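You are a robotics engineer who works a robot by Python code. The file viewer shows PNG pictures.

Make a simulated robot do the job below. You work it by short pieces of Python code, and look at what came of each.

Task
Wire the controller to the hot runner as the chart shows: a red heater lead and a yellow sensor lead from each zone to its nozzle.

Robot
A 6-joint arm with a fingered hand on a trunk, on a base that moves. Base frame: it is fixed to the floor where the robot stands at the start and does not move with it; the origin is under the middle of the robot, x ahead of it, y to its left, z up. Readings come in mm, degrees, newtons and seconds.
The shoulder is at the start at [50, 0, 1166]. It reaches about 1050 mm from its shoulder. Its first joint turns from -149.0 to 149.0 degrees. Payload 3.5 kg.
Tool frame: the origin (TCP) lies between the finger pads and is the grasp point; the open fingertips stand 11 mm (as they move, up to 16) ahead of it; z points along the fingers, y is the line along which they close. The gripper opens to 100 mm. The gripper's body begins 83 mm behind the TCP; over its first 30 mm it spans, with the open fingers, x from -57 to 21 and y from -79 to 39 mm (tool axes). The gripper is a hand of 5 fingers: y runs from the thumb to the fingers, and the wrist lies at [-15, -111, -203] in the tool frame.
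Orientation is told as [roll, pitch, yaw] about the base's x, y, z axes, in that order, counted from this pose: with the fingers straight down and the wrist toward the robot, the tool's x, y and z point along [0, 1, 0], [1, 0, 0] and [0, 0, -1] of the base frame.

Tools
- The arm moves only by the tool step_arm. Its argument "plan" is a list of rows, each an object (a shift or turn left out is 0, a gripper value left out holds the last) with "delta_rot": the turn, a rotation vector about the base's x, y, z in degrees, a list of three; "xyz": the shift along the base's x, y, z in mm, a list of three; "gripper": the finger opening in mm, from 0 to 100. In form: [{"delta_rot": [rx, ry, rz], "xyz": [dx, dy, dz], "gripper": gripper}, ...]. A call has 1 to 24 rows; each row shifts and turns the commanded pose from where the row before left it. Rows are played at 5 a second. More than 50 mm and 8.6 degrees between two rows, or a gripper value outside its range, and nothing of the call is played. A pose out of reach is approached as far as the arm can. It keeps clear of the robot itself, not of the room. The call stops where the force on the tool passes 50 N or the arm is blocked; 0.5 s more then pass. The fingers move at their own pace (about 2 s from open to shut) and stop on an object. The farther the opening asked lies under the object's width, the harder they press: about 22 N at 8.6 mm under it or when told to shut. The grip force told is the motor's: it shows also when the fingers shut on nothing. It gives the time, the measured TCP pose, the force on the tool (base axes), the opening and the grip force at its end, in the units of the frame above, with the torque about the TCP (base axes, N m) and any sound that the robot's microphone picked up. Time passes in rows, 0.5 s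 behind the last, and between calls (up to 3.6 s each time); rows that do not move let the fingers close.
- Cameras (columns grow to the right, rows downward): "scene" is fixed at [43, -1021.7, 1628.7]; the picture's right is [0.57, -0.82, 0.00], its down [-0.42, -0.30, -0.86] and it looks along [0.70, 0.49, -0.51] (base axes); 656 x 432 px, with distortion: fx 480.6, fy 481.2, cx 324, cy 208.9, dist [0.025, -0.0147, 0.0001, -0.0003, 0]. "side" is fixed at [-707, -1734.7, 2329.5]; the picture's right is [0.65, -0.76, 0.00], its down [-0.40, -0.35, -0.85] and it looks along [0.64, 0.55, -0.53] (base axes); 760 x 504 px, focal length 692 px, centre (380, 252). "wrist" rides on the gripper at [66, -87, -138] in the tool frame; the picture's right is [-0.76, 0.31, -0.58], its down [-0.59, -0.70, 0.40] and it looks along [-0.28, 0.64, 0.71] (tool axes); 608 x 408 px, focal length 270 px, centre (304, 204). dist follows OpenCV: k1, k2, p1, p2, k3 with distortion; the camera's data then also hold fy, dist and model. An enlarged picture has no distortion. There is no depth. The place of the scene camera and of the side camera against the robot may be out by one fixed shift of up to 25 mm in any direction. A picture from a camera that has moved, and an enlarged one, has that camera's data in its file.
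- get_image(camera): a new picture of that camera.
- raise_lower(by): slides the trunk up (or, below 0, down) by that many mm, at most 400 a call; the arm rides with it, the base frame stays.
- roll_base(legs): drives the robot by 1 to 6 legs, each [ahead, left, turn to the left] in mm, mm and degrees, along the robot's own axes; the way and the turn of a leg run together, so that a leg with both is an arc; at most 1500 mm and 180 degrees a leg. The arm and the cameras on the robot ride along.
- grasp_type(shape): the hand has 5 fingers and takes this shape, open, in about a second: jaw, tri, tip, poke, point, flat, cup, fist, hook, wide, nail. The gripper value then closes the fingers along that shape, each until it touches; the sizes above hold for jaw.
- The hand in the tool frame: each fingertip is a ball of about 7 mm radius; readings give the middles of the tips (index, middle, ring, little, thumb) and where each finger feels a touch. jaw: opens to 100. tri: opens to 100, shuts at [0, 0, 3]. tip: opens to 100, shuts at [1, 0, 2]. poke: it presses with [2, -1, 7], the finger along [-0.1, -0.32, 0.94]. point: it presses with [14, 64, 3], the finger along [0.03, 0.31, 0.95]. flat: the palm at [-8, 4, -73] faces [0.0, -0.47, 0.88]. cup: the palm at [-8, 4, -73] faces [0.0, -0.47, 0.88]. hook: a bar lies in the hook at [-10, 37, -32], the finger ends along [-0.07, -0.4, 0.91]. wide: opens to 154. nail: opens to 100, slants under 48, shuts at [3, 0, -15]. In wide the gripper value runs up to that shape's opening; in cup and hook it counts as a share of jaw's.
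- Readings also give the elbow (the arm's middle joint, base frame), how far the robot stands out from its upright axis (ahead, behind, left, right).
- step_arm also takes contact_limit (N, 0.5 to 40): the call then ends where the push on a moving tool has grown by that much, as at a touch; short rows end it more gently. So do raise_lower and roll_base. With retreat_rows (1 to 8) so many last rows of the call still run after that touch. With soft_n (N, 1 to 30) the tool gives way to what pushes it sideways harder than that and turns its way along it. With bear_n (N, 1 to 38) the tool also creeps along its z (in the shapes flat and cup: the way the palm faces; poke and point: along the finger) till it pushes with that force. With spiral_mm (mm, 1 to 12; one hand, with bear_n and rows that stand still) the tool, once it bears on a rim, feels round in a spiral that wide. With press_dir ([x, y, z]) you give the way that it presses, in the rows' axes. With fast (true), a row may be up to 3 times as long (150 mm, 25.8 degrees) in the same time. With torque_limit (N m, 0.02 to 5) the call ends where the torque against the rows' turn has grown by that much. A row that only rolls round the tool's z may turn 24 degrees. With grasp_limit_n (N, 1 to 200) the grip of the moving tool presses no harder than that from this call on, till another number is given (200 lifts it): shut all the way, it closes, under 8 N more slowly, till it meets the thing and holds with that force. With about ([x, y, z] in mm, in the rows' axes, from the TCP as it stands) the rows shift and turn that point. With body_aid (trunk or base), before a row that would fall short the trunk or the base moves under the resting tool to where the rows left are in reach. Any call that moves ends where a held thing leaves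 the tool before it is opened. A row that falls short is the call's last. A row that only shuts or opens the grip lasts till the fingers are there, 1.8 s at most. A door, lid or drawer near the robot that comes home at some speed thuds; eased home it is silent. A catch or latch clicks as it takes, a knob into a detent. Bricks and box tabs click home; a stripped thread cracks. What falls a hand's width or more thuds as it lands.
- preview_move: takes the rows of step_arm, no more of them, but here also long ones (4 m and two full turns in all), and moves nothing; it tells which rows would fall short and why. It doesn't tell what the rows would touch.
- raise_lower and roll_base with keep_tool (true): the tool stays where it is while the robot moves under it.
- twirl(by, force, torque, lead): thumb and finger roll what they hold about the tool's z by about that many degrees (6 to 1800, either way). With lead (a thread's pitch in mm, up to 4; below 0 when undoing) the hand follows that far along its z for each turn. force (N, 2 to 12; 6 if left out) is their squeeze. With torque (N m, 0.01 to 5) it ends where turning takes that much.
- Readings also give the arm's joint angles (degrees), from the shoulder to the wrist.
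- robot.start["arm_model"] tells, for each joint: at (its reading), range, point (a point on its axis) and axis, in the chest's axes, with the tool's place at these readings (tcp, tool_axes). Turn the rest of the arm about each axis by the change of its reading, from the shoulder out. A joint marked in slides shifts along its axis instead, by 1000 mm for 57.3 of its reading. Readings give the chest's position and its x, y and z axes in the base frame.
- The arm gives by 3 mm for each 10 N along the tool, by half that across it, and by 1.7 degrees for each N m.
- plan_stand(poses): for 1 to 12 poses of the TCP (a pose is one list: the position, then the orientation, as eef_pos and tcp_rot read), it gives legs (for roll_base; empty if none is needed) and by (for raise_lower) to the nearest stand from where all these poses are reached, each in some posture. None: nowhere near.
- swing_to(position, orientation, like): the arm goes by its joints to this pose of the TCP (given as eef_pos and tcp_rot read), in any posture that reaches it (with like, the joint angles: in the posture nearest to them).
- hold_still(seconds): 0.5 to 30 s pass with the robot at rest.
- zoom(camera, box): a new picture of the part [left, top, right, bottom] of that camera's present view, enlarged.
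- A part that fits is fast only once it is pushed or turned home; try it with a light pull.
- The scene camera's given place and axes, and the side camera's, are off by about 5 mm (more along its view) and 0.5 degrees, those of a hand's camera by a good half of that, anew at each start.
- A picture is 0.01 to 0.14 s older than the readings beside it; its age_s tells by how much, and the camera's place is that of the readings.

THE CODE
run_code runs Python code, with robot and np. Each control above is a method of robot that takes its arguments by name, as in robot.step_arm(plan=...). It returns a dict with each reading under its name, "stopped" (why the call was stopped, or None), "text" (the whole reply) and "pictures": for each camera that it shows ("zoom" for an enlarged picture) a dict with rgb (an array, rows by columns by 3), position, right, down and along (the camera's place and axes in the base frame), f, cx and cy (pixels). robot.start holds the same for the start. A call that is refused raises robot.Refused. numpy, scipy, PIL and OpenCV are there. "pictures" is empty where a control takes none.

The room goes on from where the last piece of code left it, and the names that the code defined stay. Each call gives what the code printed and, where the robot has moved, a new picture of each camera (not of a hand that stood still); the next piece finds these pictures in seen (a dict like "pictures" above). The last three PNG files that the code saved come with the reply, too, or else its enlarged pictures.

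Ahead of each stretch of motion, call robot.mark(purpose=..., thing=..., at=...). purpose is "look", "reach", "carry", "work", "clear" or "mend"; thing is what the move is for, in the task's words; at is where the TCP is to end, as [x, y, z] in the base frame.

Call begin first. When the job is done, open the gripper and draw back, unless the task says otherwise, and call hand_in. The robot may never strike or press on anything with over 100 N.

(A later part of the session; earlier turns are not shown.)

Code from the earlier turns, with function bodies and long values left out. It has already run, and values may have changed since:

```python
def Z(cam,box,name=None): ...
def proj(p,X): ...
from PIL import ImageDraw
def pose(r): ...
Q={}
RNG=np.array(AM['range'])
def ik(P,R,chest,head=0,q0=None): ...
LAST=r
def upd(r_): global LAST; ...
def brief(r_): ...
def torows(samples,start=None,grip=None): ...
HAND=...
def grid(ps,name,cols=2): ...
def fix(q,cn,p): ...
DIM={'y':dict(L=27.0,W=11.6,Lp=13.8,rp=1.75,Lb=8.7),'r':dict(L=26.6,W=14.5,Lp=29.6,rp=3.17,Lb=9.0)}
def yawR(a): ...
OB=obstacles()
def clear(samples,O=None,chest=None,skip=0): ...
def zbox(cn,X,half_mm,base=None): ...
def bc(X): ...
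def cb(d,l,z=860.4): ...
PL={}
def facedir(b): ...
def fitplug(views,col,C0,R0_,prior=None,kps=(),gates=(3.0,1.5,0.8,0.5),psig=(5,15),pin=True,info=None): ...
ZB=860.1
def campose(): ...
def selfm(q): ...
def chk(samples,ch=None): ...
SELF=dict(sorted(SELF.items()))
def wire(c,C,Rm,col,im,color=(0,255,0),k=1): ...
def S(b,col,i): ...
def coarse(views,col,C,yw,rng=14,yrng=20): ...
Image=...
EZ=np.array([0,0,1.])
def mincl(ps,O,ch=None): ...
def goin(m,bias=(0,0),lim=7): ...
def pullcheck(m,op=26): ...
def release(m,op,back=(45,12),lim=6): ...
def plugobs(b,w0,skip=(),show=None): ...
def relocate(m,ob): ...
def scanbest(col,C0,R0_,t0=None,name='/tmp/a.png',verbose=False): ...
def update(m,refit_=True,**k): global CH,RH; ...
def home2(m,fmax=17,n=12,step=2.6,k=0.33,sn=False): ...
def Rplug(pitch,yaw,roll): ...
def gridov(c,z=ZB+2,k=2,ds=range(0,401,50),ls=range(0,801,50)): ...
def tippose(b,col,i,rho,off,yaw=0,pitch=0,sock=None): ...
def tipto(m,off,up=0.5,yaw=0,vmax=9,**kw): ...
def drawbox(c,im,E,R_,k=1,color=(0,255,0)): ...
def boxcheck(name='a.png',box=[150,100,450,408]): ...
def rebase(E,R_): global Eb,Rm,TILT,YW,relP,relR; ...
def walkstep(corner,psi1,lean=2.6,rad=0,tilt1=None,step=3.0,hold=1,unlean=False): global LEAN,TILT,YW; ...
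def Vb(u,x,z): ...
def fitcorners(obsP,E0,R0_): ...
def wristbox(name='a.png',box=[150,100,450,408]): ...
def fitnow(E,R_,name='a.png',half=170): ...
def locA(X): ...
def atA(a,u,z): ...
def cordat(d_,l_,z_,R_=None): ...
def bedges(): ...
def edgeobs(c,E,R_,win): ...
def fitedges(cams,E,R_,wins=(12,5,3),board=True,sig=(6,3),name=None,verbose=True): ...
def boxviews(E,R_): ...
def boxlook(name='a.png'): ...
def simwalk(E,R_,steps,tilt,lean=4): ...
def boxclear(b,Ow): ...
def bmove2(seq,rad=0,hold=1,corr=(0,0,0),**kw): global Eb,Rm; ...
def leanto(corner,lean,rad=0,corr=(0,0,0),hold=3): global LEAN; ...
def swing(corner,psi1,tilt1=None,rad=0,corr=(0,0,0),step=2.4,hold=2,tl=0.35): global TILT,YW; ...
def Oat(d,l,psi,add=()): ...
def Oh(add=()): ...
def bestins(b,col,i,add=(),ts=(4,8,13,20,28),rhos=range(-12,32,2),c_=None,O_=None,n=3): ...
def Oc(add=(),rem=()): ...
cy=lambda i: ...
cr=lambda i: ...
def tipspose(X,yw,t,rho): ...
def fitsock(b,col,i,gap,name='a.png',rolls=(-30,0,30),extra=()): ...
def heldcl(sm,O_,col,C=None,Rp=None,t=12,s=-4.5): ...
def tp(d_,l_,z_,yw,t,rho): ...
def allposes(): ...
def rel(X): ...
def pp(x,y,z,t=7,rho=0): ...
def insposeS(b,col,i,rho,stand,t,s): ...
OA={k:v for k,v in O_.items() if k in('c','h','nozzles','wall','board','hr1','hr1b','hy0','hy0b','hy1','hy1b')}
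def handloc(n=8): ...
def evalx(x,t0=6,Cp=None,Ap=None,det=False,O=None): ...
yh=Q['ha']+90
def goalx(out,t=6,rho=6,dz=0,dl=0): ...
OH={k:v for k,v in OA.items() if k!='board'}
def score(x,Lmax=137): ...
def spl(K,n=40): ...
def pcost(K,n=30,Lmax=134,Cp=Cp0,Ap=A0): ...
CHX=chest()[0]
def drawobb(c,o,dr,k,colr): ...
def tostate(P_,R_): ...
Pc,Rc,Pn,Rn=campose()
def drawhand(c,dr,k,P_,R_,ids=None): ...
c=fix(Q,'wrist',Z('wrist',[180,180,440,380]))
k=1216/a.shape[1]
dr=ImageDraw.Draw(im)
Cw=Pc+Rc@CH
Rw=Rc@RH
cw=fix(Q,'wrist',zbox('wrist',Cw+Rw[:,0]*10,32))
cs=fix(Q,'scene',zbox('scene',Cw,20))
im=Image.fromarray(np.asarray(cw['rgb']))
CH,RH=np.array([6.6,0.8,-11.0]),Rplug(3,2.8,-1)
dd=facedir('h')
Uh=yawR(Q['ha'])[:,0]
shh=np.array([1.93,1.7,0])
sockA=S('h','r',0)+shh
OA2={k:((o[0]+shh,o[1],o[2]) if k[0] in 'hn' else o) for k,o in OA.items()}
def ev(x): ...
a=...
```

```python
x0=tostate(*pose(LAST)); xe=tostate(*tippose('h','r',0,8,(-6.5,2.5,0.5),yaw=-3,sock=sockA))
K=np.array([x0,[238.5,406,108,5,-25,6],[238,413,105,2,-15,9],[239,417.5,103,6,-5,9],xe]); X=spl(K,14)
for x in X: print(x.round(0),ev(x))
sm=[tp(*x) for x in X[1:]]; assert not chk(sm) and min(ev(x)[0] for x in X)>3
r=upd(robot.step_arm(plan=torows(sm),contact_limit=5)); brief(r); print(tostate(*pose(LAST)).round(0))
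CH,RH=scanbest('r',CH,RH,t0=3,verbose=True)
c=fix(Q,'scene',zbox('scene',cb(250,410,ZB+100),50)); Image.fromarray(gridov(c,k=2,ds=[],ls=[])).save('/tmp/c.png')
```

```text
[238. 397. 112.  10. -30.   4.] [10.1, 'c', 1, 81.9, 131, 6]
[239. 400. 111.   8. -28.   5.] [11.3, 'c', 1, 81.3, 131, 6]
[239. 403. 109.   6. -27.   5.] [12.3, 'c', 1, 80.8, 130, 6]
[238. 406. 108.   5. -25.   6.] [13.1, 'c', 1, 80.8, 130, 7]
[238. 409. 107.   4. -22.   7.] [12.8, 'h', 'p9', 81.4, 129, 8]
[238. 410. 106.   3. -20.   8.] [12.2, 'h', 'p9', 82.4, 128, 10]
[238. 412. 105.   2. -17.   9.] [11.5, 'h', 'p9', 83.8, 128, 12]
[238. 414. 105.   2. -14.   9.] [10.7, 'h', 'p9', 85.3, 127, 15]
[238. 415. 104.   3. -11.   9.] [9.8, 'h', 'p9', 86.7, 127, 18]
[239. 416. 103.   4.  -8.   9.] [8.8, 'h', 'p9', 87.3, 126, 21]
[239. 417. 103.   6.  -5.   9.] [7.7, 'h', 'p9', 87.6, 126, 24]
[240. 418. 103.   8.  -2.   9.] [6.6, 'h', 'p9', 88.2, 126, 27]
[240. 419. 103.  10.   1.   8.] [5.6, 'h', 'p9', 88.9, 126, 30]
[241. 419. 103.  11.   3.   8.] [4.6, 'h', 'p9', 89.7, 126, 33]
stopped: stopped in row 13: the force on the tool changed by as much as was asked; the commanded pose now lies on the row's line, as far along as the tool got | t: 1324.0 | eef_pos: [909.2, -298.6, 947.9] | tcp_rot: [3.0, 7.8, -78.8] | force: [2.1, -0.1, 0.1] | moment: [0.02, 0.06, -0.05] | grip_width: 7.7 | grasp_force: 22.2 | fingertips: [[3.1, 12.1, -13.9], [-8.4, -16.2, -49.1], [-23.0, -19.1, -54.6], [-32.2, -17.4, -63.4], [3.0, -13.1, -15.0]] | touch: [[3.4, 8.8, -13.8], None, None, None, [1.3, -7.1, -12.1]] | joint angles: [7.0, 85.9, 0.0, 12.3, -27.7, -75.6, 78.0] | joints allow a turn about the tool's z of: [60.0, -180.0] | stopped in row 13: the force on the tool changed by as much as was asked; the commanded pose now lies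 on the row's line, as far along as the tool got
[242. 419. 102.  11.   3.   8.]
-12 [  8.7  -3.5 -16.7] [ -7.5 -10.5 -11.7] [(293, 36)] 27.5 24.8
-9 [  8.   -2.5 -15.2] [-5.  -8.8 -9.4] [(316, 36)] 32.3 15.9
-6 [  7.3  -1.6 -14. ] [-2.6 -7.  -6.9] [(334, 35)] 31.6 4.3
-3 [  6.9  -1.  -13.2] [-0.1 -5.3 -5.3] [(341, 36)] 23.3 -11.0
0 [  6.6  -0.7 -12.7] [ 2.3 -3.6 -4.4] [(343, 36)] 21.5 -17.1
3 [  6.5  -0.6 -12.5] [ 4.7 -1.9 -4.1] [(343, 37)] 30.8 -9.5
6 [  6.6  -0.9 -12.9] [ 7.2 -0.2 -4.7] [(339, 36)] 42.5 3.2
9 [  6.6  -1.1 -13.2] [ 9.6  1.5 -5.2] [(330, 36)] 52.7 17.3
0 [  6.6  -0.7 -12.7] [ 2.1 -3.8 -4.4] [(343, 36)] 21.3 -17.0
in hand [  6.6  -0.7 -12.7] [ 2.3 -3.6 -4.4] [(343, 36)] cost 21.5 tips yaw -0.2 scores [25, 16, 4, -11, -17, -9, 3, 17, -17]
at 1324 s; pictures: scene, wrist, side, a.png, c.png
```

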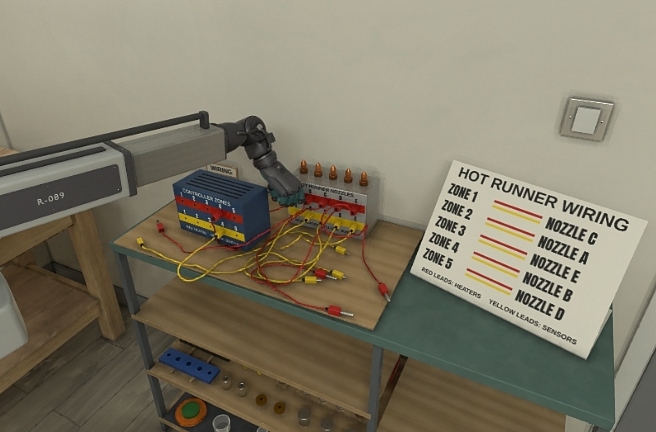

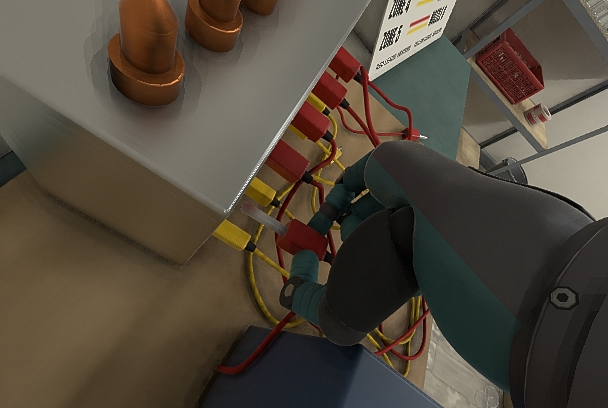

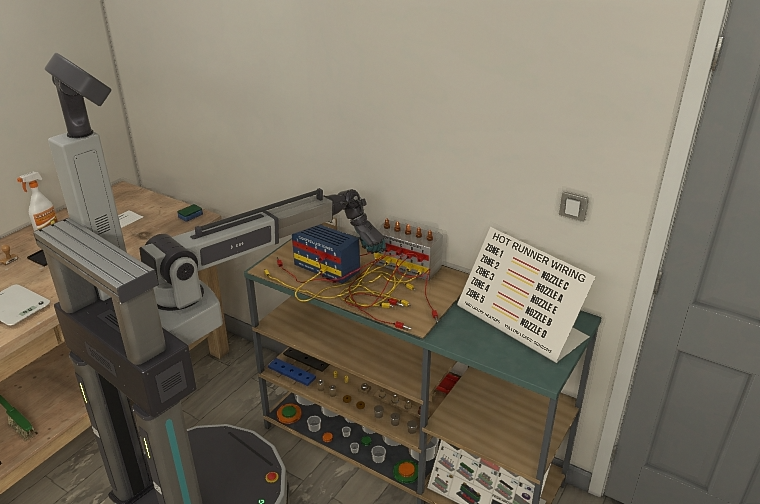

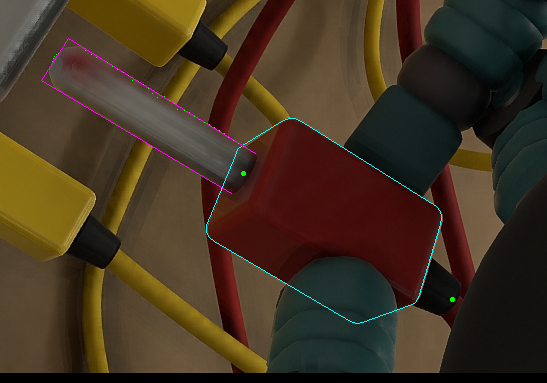

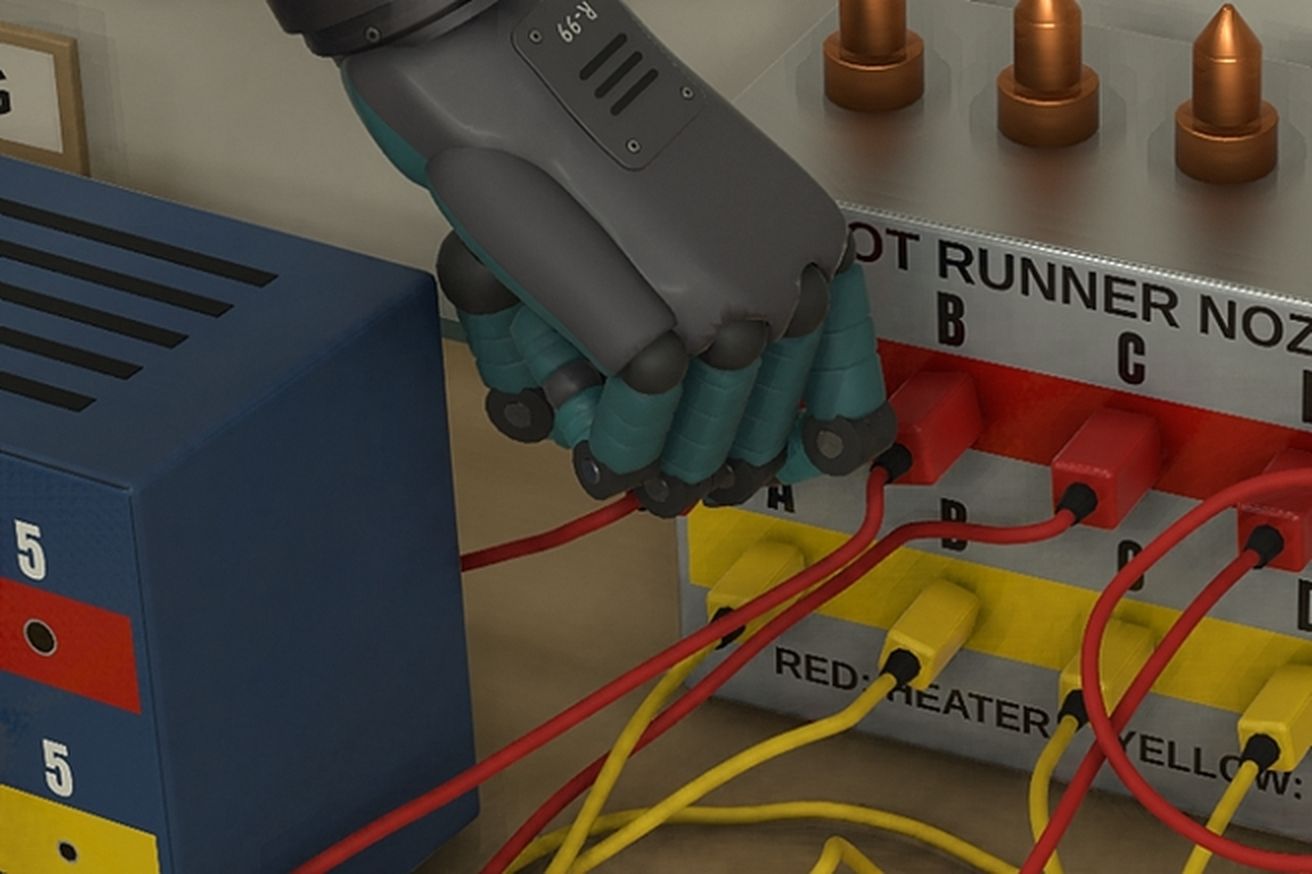

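```python
Pc,Rc,Pn,Rn=campose(); w0=robot.get_image(camera='wrist')['pictures']['wrist']
m=dict(b='h',col='r',i=0,C=CH,Rm=RH,sock=sockA,w0=w0); update(m,refit_=False)
ob=plugobs('h',w0,show='/tmp/b.png')
relocate(m,ob); print(m['sock']-S('h','r',0))
```

```text
tip-socket along,right,up [-5.39, -2.01, 2.38] axis right,up [-3.1  1.1]
('r', 1) off along,right,up [-0.77, -1.55, -0.03] roll 26 [(454, 0)] 37.8
('r', 2) off along,right,up [1.98, -1.47, -0.02] roll -2 [(438, 0)] 8.3
('r', 3) off along,right,up [-0.83, -2.39, 0.43] roll -12 [(329, 0)] 22.9
('y', 0) off along,right,up [1.9, -0.96, 0.04] roll -5 [(434, 0)] 9.2
('y', 1) off along,right,up [1.92, -0.99, -0.09] roll 23 [(349, 0)] 11.3
('y', 2) off along,right,up [0.0, 0.0, 0.0] roll -25 [(0, 0)] 0.0
('y', 3) off along,right,up [1.94, -1.3, -0.02] roll -7 [(119, 0)] 0.9
('y', 4) off along,right,up [2.07, -2.5, -0.03] roll 38 [(130, 0)] 8.1
shift [0.86, 0.59, -0.87, 0.09, -0.18, -0.0] res [-5.3, -4.6, 0.7, 1.1, -6.3, -4.7, 0.4, 0.2, 0.3, 0.6, 0.0, 1.1, 1.3, -0.2] tip-socket along,right,up [-4.61, -2.76, 3.33]
[ 1.3  0.8 -0.9]
at 1324 s; pictures: b.png
```

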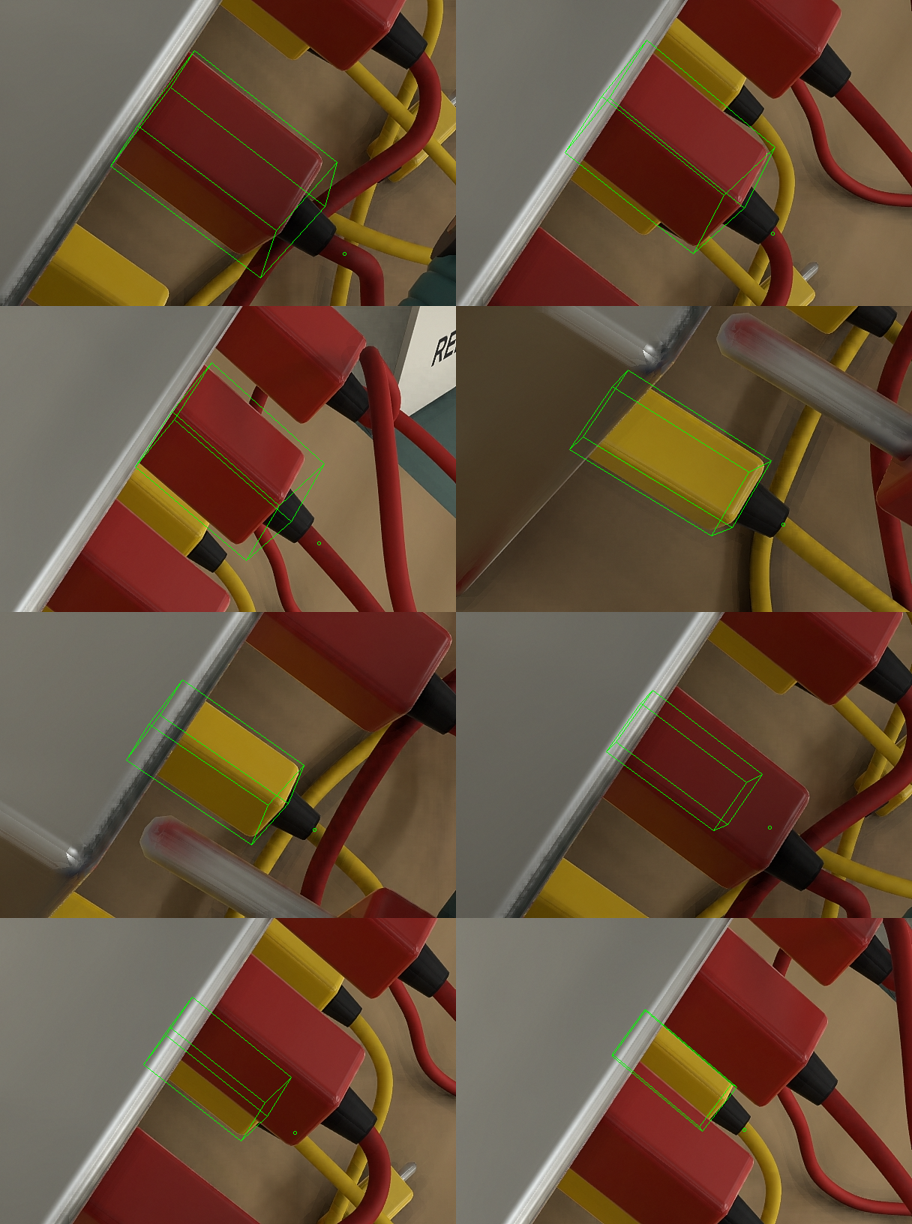

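```python
ob2={k:v for k,v in ob.items() if k not in (('r',1),('r',3))}
relocate(m,ob2); print(m['sock']-S('h','r',0))
m['sock']=0.5*m['sock']+0.5*(S('h','r',0)+dd*1.9-Uh*1.2)
update(m,refit_=False)
robot.mark(purpose='work',thing='red heater plug into nozzle A',at=[float(x) for x in pose(LAST)[0]+dd*35])
tipto(m,(-3.5,0,0),vmax=6); update(m,t0=2.5); brief(LAST)
```

```text
shift [1.68, 0.64, -0.7, 0.09, 0.01, 0.02] res [-0.1, 0.1, 0.0, -0.2, -0.1, 0.2, -0.5, 0.5, 0.8, -0.8] tip-socket along,right,up [-4.98, -2.77, 3.19]
[ 1.7  0.9 -0.8]
tip-socket along,right,up [-5.02, -2.43, 2.79] axis right,up [-3.1  1.1]
[-0.5, 0.0, -0.1] None
in hand [  6.1  -0.4 -12.2] [ 3.4 -4.2 -3.2] [(365, 28)] cost 13.3 tips yaw -1.4 scores [29, 20, 3, -15, -29, -19, 4, 26, -29]
tip-socket along,right,up [-5.62, -1.47, -0.76] axis right,up [-1.4 -0.1]
stopped: None | t: 1325.0 | eef_pos: [908.9, -298.6, 947.0] | tcp_rot: [2.7, 8.0, -81.3] | force: [-0.5, 0.0, -0.1] | moment: [0.01, 0.0, 0.02] | grip_width: 7.7 | grasp_force: 21.5 | fingertips: [[3.1, 12.1, -13.9], [-8.4, -16.2, -49.1], [-23.0, -19.1, -54.6], [-32.2, -17.4, -63.4], [2.5, -12.2, -14.5]] | touch: [[3.5, 9.0, -15.0], None, None, None, [1.1, -5.9, -12.2]] | joint angles: [6.8, 85.7, 0.0, 12.5, -28.0, -76.9, 80.3] | joints allow a turn about the tool's z of: [60.0, -180.0]
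at 1325 s; pictures: scene, wrist, side, a.png
```

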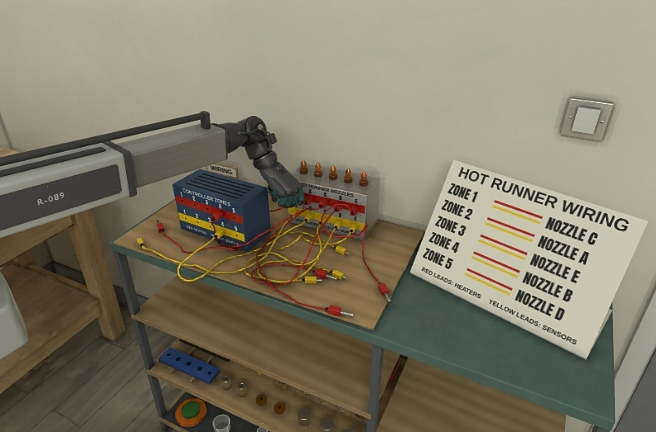

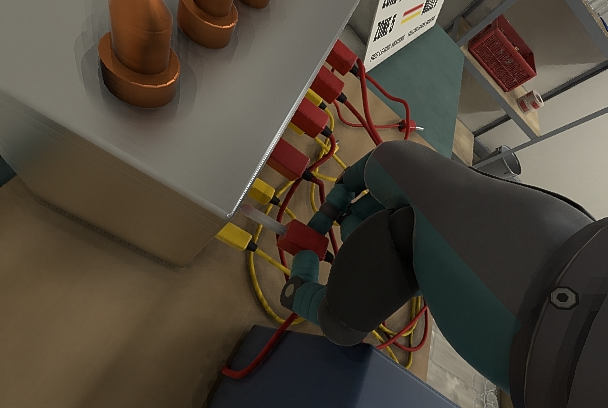

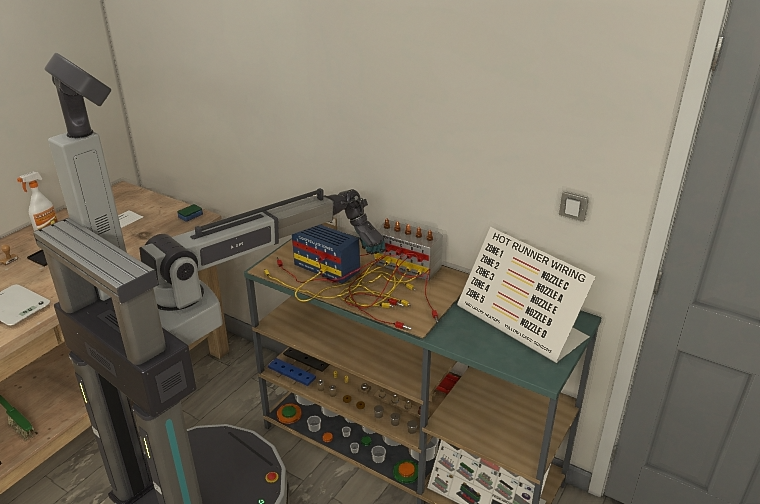

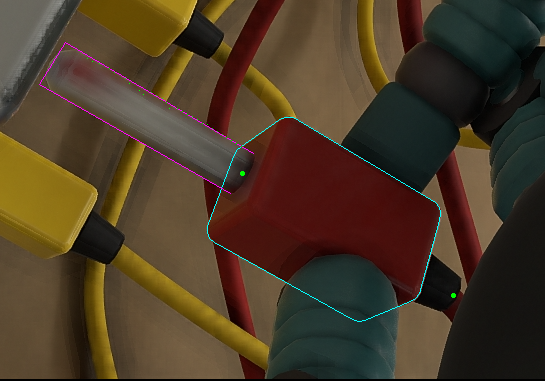

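```python
r,dp=goin(m)
if dp>10: sn=home2(m); print(sn)
brief(LAST)
```

```text
depth 13.2 [0.9, 1.2, 1.3] None stopped in row 6: the force on the tool changed by as much as was asked; the commanded pose now lies on the row's line, as far along as the tool got
depth 14.7 F along,right,up [-4.7, -0.6, -0.1] [0.02, -0.07, -0.01] None
depth 18.5 F along,right,up [-7.5, -1.8, 0.0] [-0.02, -0.09, -0.07] None
depth 19.6 F along,right,up [-14.4, -2.8, 0.7] [-0.09, -0.23, -0.19] None
depth 20.3 F along,right,up [-13.6, -0.1, 1.5] [0.03, -0.21, -0.09] None
depth 23.5 F along,right,up [-12.4, -1.0, -0.6] [0.0, -0.17, -0.13] None
depth 24.7 F along,right,up [-12.7, -2.4, -0.8] [-0.01, -0.15, -0.13] None
depth 28.5 F along,right,up [-11.9, -0.8, 1.4] [-0.09, -0.18, -0.18] None
depth 30.6 F along,right,up [-11.0, 0.3, -1.5] [0.01, -0.16, -0.11] snap
depth 30.9 F along,right,up [-15.9, -0.8, 2.2] [-0.04, -0.21, -0.12] None
True
stopped: None | t: 1333.1 | eef_pos: [944.5, -290.2, 949.0] | tcp_rot: [2.7, 7.9, -81.8] | force: [-15.7, -2.4, 2.2] | moment: [-0.04, -0.21, -0.12] | grip_width: 7.7 | grasp_force: 21.9 | fingertips: [[2.8, 13.6, -15.0], [-8.4, -16.2, -49.1], [-23.0, -19.1, -54.6], [-32.2, -17.4, -63.4], [1.7, -12.5, -15.1]] | touch: [[2.5, 9.6, -12.9], None, None, None, [0.2, -7.6, -11.8]] | joint angles: [5.8, 85.9, 0.0, 14.6, -28.4, -77.9, 81.6] | joints allow a turn about the tool's z of: [40.0, -160.0]
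at 1333 s; pictures: scene, wrist, side
```

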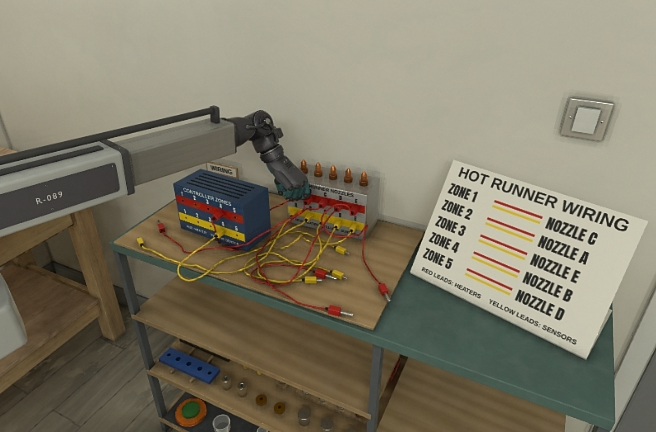

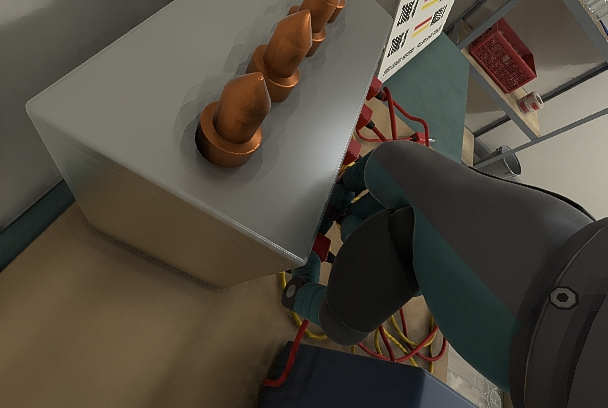

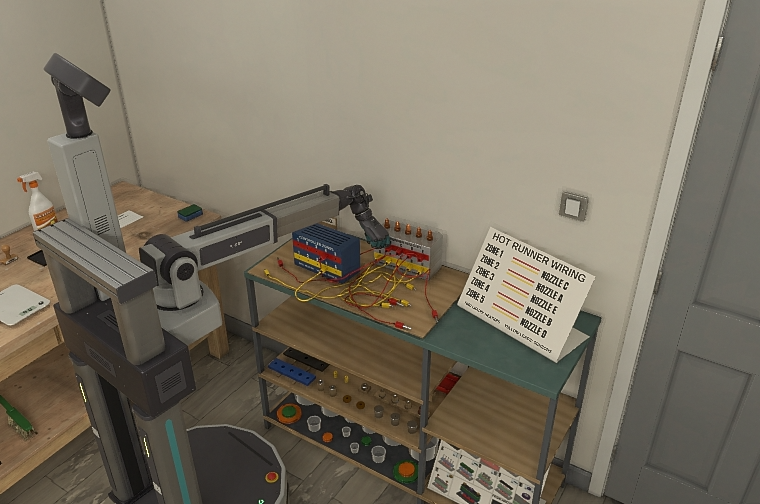

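```python
f2=pullcheck(m)
if f2>2.0:
    release(m,22,back=(16,30))
w0=robot.get_image(camera='wrist')['pictures']['wrist']; ob=plugobs('h',w0,show='/tmp/a.png',skip=[('y',2),('y',3),('y',4)])
c=fix(Q,'scene',zbox('scene',cb(150,540,ZB+20),150)); Image.fromarray(gridov(c,k=2)).save('/tmp/c.png')
```

```text
pull 2.8 depth 30.9 -> 28.5 [3.0, -0.7, 1.9] None
back [925.1, -291.3, 978.4] [0.4, -0.2, 0.4] None
('r', 0) off along,right,up [3.81, -1.21, 0.67] roll 7 [(393, 0)] 12.1
('r', 1) off along,right,up [3.56, -0.66, -0.06] roll -11 [(343, 0)] 3.7
('r', 2) off along,right,up [4.03, -1.12, 1.3] roll -1 [(323, 0)] 9.9
('r', 3) off along,right,up [4.13, -1.55, 1.67] roll -3 [(270, 0)] 15.0
('r', 4) off along,right,up [4.32, -2.36, 2.41] roll -10 [(233, 0)] 25.0
('y', 0) off along,right,up [3.78, -0.7, 0.08] roll -4 [(215, 0)] 8.0
('y', 1) off along,right,up [3.73, -0.25, -0.48] roll 6 [(140, 0)] 17.7
at 1338 s; pictures: scene, wrist, side, a.png, c.png
```

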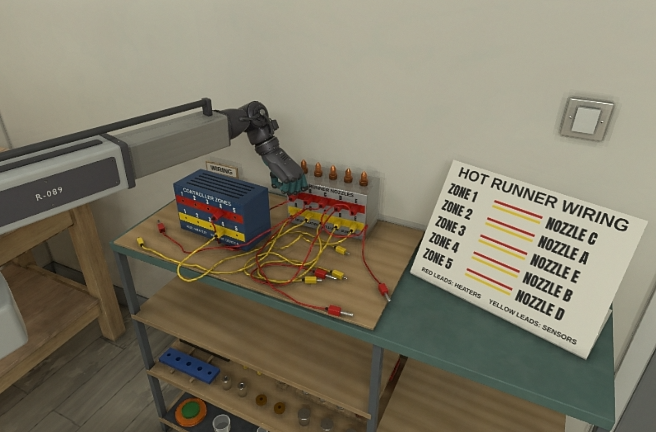

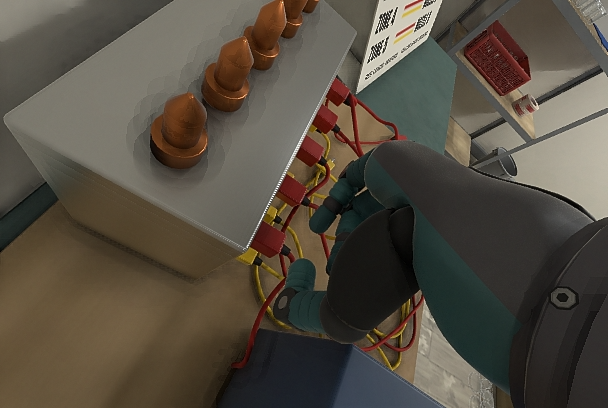

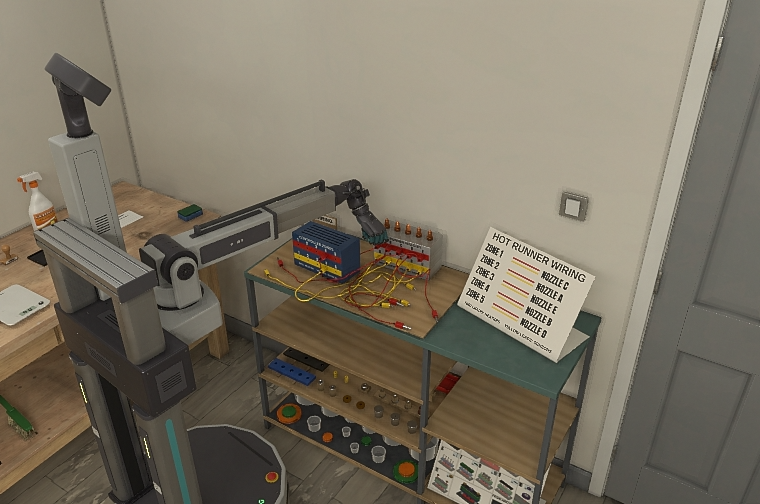

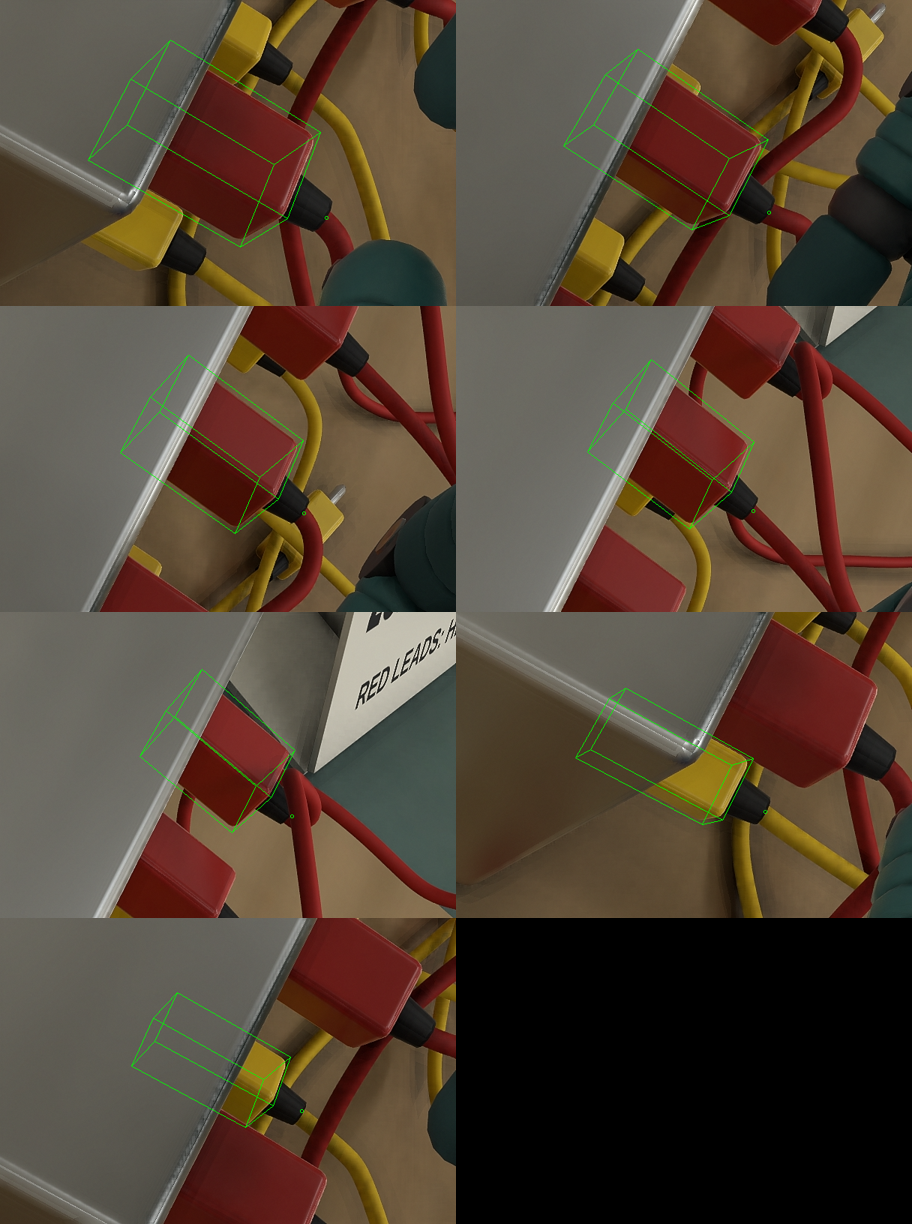

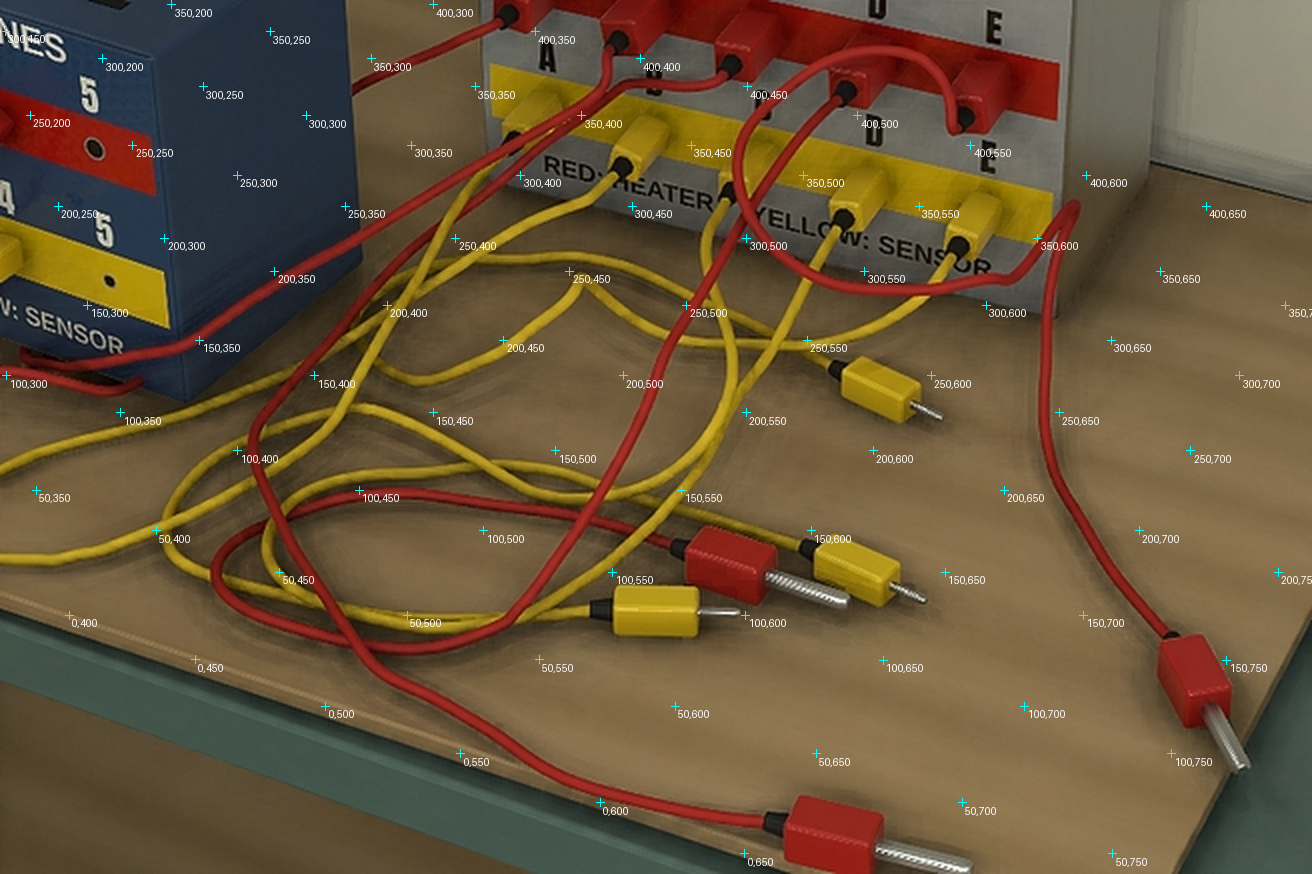

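```python
def scenefit(nm,rng=14):
    col=nm[1]; C,yw=PL[nm]; C=np.array([C[0],C[1],ZB+DIM[col]['W']/2])
    cs=fix(Q,'scene',zbox('scene',C,20)); C1,y1=coarse([cs],col,C,yw,rng); z0=C[2]
    pr=lambda C_,Rm_:[(C_[2]-z0)/0.1,Rm_[2,0]/0.004,Rm_[2,1]/0.004]
    C2,Rp,n=fitplug([cs],col,np.array([C1[0],C1[1],z0]),yawR(y1),prior=pr,psig=(4,8),gates=(3,2,1.5,0.8)); y2=np.degrees(np.arctan2(Rp[1,0],Rp[0,0]))
    im=Image.fromarray(np.asarray(cs['rgb'])); wire(cs,C2,Rp,col,im); u,v=proj(cs,C2)
    print(nm,bc(C).round(),round(yw),'->',bc(C2).round(1),round(y2,1),n); return C2,y2,np.array(im.crop((int(u)-150,int(v)-110,int(u)+150,int(v)+110)))
ims=[]
for nm in ('Ry3','Ry5','Ry2','Rr2','Rr1','Rr5','Rr4','Ly1'):
    C2,y2,im=scenefit(nm); PL[nm]=(C2,y2); ims.append(im)
grid(ims,'/tmp/a.png',cols=4)
```

```text
Ry3 [133. 627.] -94 -> [132.5 625.3] -90.1 [(167, 24)]
Ry5 [227. 590.] -93 -> [228.5 589.7] -94.3 [(155, 23)]
Ry2 [ 83. 589.] -62 -> [ 83.7 575.1] -56.8 [(207, 24)]
Rr2 [112. 587.] -82 -> [114.7 587.3] -81.4 [(189, 33)]
Rr1 [ 14. 671.] -43 -> [ 12.5 673.8] -73.9 [(218, 37)]
Rr5 [129. 746.] -133 -> [128.8 746.3] -130.1 [(179, 17)]
Rr4 [93. 80.] 64 -> [95.3 90.4] 62.5 [(142, 25)]
Ly1 [16. 85.] 75 -> [18.5 87.7] 65.8 [(125, 9)]
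at 1338 s; pictures: a.png
```

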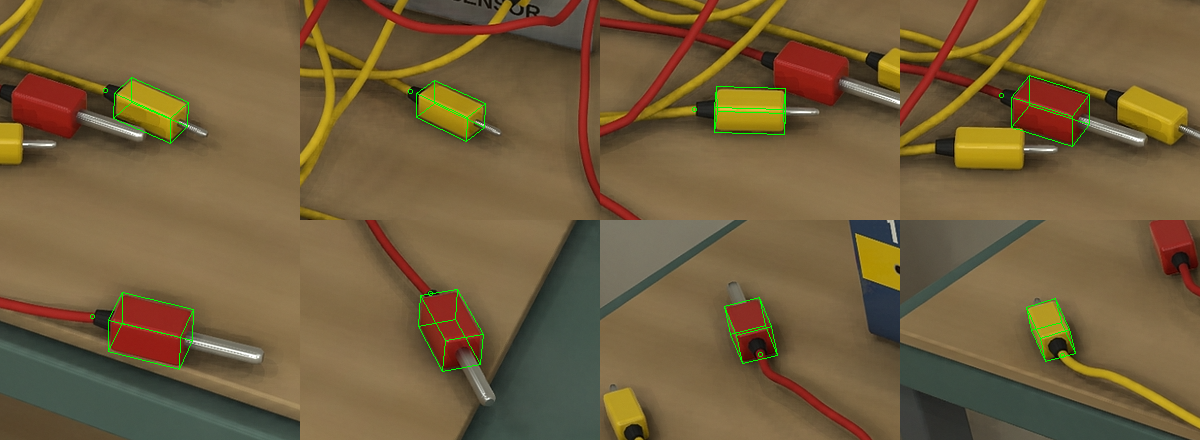

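```python
TASK=[('Ry3','y',4,20),('Ry5','y',2,-12),('Ly1','y',1,-12),('Ry2','y',0,-12),('Rr2','r',4,20),('Rr5','r',2,-12),('Rr4','r',1,-12),('Rr1','r',0,-12)]
def jm2(ps,ch,hd=0):
    out=[]
    for p_,R_ in ps:
        q=ik(p_,R_,np.array(ch,float),hd); out.append(min(min(min(q[j]-RNG[j][0],RNG[j][1]-q[j]) for j in (0,1,4,5,6)),5*min(q[3]-0.3,18.9-q[3]),selfm(q)))
    return int(min(out))
def gposes(nm,t,rho=0):
    C,yw=PL[nm]; G=tipspose(np.array(C)-yawR(yw)[:,0]*5+EZ,yw,t,rho); return [G,(G[0]+EZ*40,G[1])]
xs_=(40,70,100,130,160,200); ys_=(-144,-200,-260,-320,-400)
for nm,col,i,rho in TASK:
    for t in (4,10):
        print(nm,t,'|'.join(' '.join('%3d/%3d'%(jm2(gposes(nm,t),[x,y,1214]),jm2([insposeS('c',col,i,rho,st,t,-5) for st in (DIM[col]['Lp']+(34 if col=='y' else 22),0)],[x,y,1214])) for x in xs_) for y in ys_[:1]))
        for y in ys_[1:]: print('      ',y,' '.join('%3d/%3d'%(jm2(gposes(nm,t),[x,y,1214]),jm2([insposeS('c',col,i,rho,st,t,-5) for st in (DIM[col]['Lp']+(34 if col=='y' else 22),0)],[x,y,1214])) for x in xs_))
```

```text
Ry3 4 -35/ 30 -27/ 21 -19/ 13 -12/  4  -4/ -3   2/-14
       -200 -30/ 29 -21/ 20 -14/ 12  -6/  3   0/ -4   1/-15
       -260 -25/ 29 -17/ 21  -8/ 12  -1/  4   0/ -3   0/-15
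       -320 -21/ 32 -13/ 23  -4/ 15  -1/  7  -1/  0   0/-11
       -400 -18/ 32  -9/ 29  -2/ 21  -2/ 13  -2/  6  -1/ -4
Ry3 10 -33/ 24 -25/ 16 -17/  8 -10/  0  -2/ -8   4/-19
       -200 -28/ 23 -20/ 15 -12/  6  -4/ -1   1/ -9   2/-21
       -260 -24/ 24 -15/ 16  -7/  7   0/  0   0/ -9   1/-20
       -320 -20/ 26 -12/ 18  -4/ 10   0/  2   0/ -6   0/-16
       -400 -18/ 32  -9/ 24  -5/ 16  -5/  9  -5/  1  -5/ -8
Ry5 4 -56/ 31 -47/ 23 -39/ 15 -31/  7 -23/  0 -13/-10
       -200 -51/ 27 -43/ 27 -35/ 20 -27/ 12 -19/  5  -8/ -4
       -260 -47/ 23 -39/ 22 -31/ 22 -23/ 19 -14/ 12  -3/  3
       -320 -45/ 19 -36/ 18 -28/ 18 -20/ 17 -11/ 16  -4/ 12
       -400 -44/ 14 -44/ 14 -44/ 13 -44/ 12 -43/ 11 -43/ 10
Ry5 10 -55/ 26 -46/ 18 -38/ 10 -30/  2 -22/ -4 -12/-15
       -200 -50/ 31 -42/ 23 -34/ 15 -26/  7 -18/  0  -7/ -9
       -260 -47/ 27 -39/ 27 -30/ 22 -22/ 15 -14/  7  -3/ -1
       -320 -45/ 23 -36/ 22 -28/ 22 -20/ 21 -11/ 16  -6/  8
       -400 -45/ 18 -44/ 17 -44/ 17 -44/ 16 -44/ 15 -43/ 14
Ly1 4  -2/ 28 -10/ 26 -18/ 18 -25/ 10 -33/  3 -42/ -6
       -200   3/ 24  -4/ 23 -11/ 23 -18/ 16 -25/  9 -34/  0
       -260  11/ 20   4/ 19  -2/ 19  -9/ 18 -15/ 17 -23/  9
       -320  20/ 16  14/ 16   7/ 15   1/ 14  -4/ 13 -11/ 12
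       -400  35/ 12  29/ 11  23/ 10  17/ 10  12/  9   5/  8
Ly1 10  -6/ 29 -14/ 21 -21/ 13 -29/  5 -36/ -1 -46/-11
       -200   0/ 28  -8/ 27 -15/ 19 -22/ 12 -29/  5 -38/ -4
       -260   6/ 24   0/ 23  -7/ 23 -13/ 20 -20/ 13 -28/  4
       -320  16/ 20   9/ 20   3/ 19  -3/ 18  -9/ 17 -16/ 15
       -400  30/ 16  24/ 15  18/ 14  12/ 13   7/ 12   0/ 11
Ry2 4  -1/ 25   6/ 24  13/ 22  14/ 14  15/  7  16/ -2
       -200   2/ 21  11/ 20  11/ 20  12/ 19  13/ 14  14/  5
       -260   6/ 17   9/ 16   9/ 16  10/ 15  10/ 14  11/ 13
       -320   6/ 14   7/ 13   7/ 12   8/ 11   8/ 11   9/  9
       -400   4/  6   4/  9   5/  8   5/  7   5/  6   6/  5
Ry2 10   2/ 29  10/ 24  17/ 17  18/ 10  18/  2  20/ -6
       -200   6/ 25  14/ 24  15/ 24  15/ 17  16/ 10  17/  1
       -260   9/ 21  12/ 20  12/ 20  13/ 19  14/ 18  14/ 11
       -320   9/ 18  10/ 17  10/ 16  10/ 15  11/ 14  12/ 13
       -400   6/ 11   7/ 13   7/ 12   7/ 11   8/ 10   8/  8
Rr2 4 -22/ 27 -14/ 18  -6/ 10   1/  1   3/ -6   4/-18
       -200 -17/ 26  -9/ 17  -1/  9   2/  0   2/ -7   3/-19
       -260 -13/ 27  -5/ 18   0/  9   0/  1   1/ -7   2/-18
       -320 -10/ 29  -2/ 21   0/ 12   0/  4   0/ -4   0/-15
       -400  -8/ 27  -2/ 27  -1/ 19  -1/ 11  -1/  3   0/ -7
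Rr2 10 -20/ 21 -12/ 13  -4/  4   3/ -3   6/-12   7/-23
       -200 -15/ 20  -7/ 12   0/  3   4/ -4   4/-13   5/-24
       -260 -11/ 21  -3/ 13   2/  4   2/ -3   3/-12   3/-23
       -320  -9/ 24  -1/ 15   0/  7   1/  0   1/ -9   2/-20
       -400  -8/ 30  -1/ 22  -1/ 14   0/  6   0/ -1   0/-12
Rr5 4 -63/ 27 -56/ 19 -49/ 11 -45/  3 -44/ -4 -44/-15
       -200 -55/ 23 -48/ 23 -44/ 16 -44/  8 -44/  0 -44/ -9
       -260 -47/ 19 -44/ 19 -44/ 18 -44/ 15 -43/  8 -43/ -1
       -320 -43/ 15 -43/ 15 -43/ 14 -43/ 13 -43/ 12 -42/  8
       -400 -41/ 11 -41/ 10 -41/  9 -41/  8 -41/  7 -41/  6
Rr5 10 -64/ 22 -57/ 14 -50/  6 -45/ -1 -45/ -9 -44/-20
       -200 -57/ 26 -49/ 19 -45/ 11 -45/  3 -45/ -4 -44/-14
       -260 -49/ 24 -45/ 23 -44/ 18 -44/ 10 -44/  3 -44/ -6
       -320 -44/ 20 -44/ 19 -44/ 18 -44/ 17 -43/ 12 -43/  3
       -400 -43/ 15 -43/ 14 -43/ 13 -42/ 12 -42/ 11 -42/  9
Rr4 4  18/ 24  10/ 22   3/ 14  -4/  6 -12/ -1 -22/-11
       -200  24/ 20  16/ 20   9/ 19   1/ 12  -5/  5 -14/ -4
       -260  31/ 16  24/ 16  17/ 15  10/ 14   3/ 13  -5/  4
       -320  37/ 13  33/ 12  27/ 11  20/ 10  14/  9   5/  8
       -400  36/  9  38/  8  37/  7  35/  6  29/  5  22/  3
Rr4 10  15/ 24   7/ 16   0/  9  -8/  1 -16/ -6 -26/-16
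       -200  20/ 25  12/ 22   5/ 15  -2/  7  -9/  0 -19/ -9
       -260  27/ 21  20/ 20  13/ 19   5/ 16   0/  9  -9/  0
       -320  36/ 17  29/ 16  22/ 15  15/ 14   9/ 13   1/ 11
       -400  37/ 12  37/ 11  36/ 10  30/  9  24/  8  17/  7
Rr1 4  -7/ 21   0/ 20   7/ 17  10/ 10  11/  2  12/ -7
       -200   0/ 17   7/ 17   8/ 16   9/ 15  10/ 10  11/  1
       -260   5/ 14   6/ 13   6/ 12   7/ 11   8/ 10   9/  9
       -320   4/ 10   4/  9   5/  9   5/  8   6/  7   7/  5
       -400   2/  6   2/  6   3/  5   3/  4   4/  3   5/  1
Rr1 10  -3/ 26   3/ 20  11/ 12  14/  5  15/ -2  16/-11
       -200   2/ 22  10/ 21  11/ 20  12/ 13  13/  5  14/ -3
       -260   8/ 18   8/ 17   9/ 16  10/ 15  11/ 14  12/  7
       -320   6/ 14   7/ 13   7/ 12   8/ 11   9/ 10  10/  9
       -400   4/ 10   4/  9   5/  8   5/  7   6/  6   7/  4
at 1338 s; pictures: none, as the robot has not moved
```

```python
print(SELF)
for nm in ('Ry3','Ry5','Rr2'):
  for ch in ([130,-260,1214],[130,-260,1140],[130,-260,1290],[100,-260,1140]):
    for t,rho in ((10,0),(10,8),(10,14)):
        ps=gposes(nm,t,rho); print(nm,ch,t,rho,[ik(*p,np.array(ch,float)).round(0).tolist() for p in ps[:1]],jm2(ps,ch))
print(LAST['trunk travel left (down, up)'])
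```

```text
{-170: 75, -150: 76.875, -135: 78.25, -120: 81.0, -110: 82.375, -100: 83.75, -90: 83.75, -80: 85.125, -70: 86.5, -60: 92.0, -50: 96.125, -40: 101.625, -30: 115, -15: 115, 0: 115, 30: 115, 60: 115, 90: 115, 100: 115, 110: 115, 120: 115, 130: 115, 140: 115, 150: 115, 160: 115, 168: 115}
Ry3 [130, -260, 1214] 10 0 [[15.0, 78.0, 0.0, 19.0, -18.0, -112.0, 167.0]] 0
Ry3 [130, -260, 1214] 10 8 [[15.0, 79.0, 0.0, 17.0, -16.0, -105.0, 168.0]] 3
Ry3 [130, -260, 1214] 10 14 [[16.0, 79.0, 0.0, 16.0, -14.0, -100.0, 169.0]] 3
Ry3 [130, -260, 1140] 10 0 [[15.0, 84.0, 0.0, 18.0, -19.0, -117.0, 165.0]] -4
Ry3 [130, -260, 1140] 10 8 [[15.0, 84.0, 0.0, 17.0, -16.0, -110.0, 167.0]] 1
Ry3 [130, -260, 1140] 10 14 [[16.0, 85.0, 0.0, 15.0, -14.0, -105.0, 167.0]] 4
Ry3 [130, -260, 1290] 10 0 [[15.0, 73.0, 0.0, 20.0, -18.0, -107.0, 168.0]] -4
Ry3 [130, -260, 1290] 10 8 [[15.0, 74.0, 0.0, 18.0, -15.0, -100.0, 170.0]] 2
Ry3 [130, -260, 1290] 10 14 [[16.0, 74.0, 0.0, 17.0, -14.0, -94.0, 170.0]] 1
Ry3 [100, -260, 1140] 10 0 [[14.0, 84.0, 0.0, 20.0, -19.0, -117.0, 165.0]] -5
Ry3 [100, -260, 1140] 10 8 [[15.0, 85.0, 0.0, 18.0, -16.0, -111.0, 167.0]] 1
Ry3 [100, -260, 1140] 10 14 [[15.0, 85.0, 0.0, 17.0, -14.0, -105.0, 168.0]] 4
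Ry5 [130, -260, 1214] 10 0 [[11.0, 79.0, 0.0, 23.0, -13.0, -115.0, 175.0]] -22
Ry5 [130, -260, 1214] 10 8 [[11.0, 80.0, 0.0, 22.0, -12.0, -108.0, 177.0]] -14
Ry5 [130, -260, 1214] 10 14 [[11.0, 80.0, 0.0, 21.0, -11.0, -102.0, 177.0]] -8
Ry5 [130, -260, 1140] 10 0 [[11.0, 84.0, 0.0, 23.0, -14.0, -120.0, 174.0]] -19
Ry5 [130, -260, 1140] 10 8 [[11.0, 85.0, 0.0, 21.0, -12.0, -113.0, 175.0]] -11
Ry5 [130, -260, 1140] 10 14 [[11.0, 85.0, 0.0, 20.0, -11.0, -107.0, 176.0]] -5
Ry5 [130, -260, 1290] 10 0 [[11.0, 75.0, 0.0, 24.0, -13.0, -111.0, 176.0]] -27
Ry5 [130, -260, 1290] 10 8 [[11.0, 75.0, 0.0, 23.0, -12.0, -103.0, 178.0]] -19
Ry5 [130, -260, 1290] 10 14 [[11.0, 75.0, 0.0, 21.0, -11.0, -98.0, 178.0]] -12
Ry5 [100, -260, 1140] 10 0 [[10.0, 84.0, 0.0, 24.0, -14.0, -120.0, 174.0]] -27
Ry5 [100, -260, 1140] 10 8 [[11.0, 85.0, 0.0, 23.0, -12.0, -113.0, 176.0]] -20
Ry5 [100, -260, 1140] 10 14 [[11.0, 85.0, 0.0, 22.0, -11.0, -108.0, 177.0]] -13
Rr2 [130, -260, 1214] 10 0 [[12.0, 78.0, 0.0, 16.0, -21.0, -110.0, 162.0]] 2
Rr2 [130, -260, 1214] 10 8 [[13.0, 78.0, 0.0, 15.0, -18.0, -103.0, 163.0]] 9
Rr2 [130, -260, 1214] 10 14 [[13.0, 79.0, 0.0, 14.0, -16.0, -97.0, 163.0]] 8
Rr2 [130, -260, 1140] 10 0 [[12.0, 83.0, 0.0, 16.0, -22.0, -115.0, 159.0]] -2
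Rr2 [130, -260, 1140] 10 8 [[13.0, 84.0, 0.0, 14.0, -19.0, -108.0, 161.0]] 3
Rr2 [130, -260, 1140] 10 14 [[13.0, 85.0, 0.0, 13.0, -16.0, -103.0, 162.0]] 8
Rr2 [130, -260, 1290] 10 0 [[12.0, 72.0, 0.0, 17.0, -21.0, -105.0, 164.0]] 7
Rr2 [130, -260, 1290] 10 8 [[13.0, 73.0, 0.0, 16.0, -18.0, -97.0, 164.0]] 7
Rr2 [130, -260, 1290] 10 14 [[13.0, 73.0, 0.0, 15.0, -16.0, -92.0, 165.0]] 7
Rr2 [100, -260, 1140] 10 0 [[11.0, 83.0, 0.0, 17.0, -22.0, -115.0, 160.0]] -2
Rr2 [100, -260, 1140] 10 8 [[12.0, 84.0, 0.0, 16.0, -19.0, -109.0, 161.0]] 3
Rr2 [100, -260, 1140] 10 14 [[13.0, 85.0, 0.0, 15.0, -16.0, -104.0, 162.0]] 8
[-709.0, 1.0]
at 1338 s; pictures: none, as the robot has not moved
```

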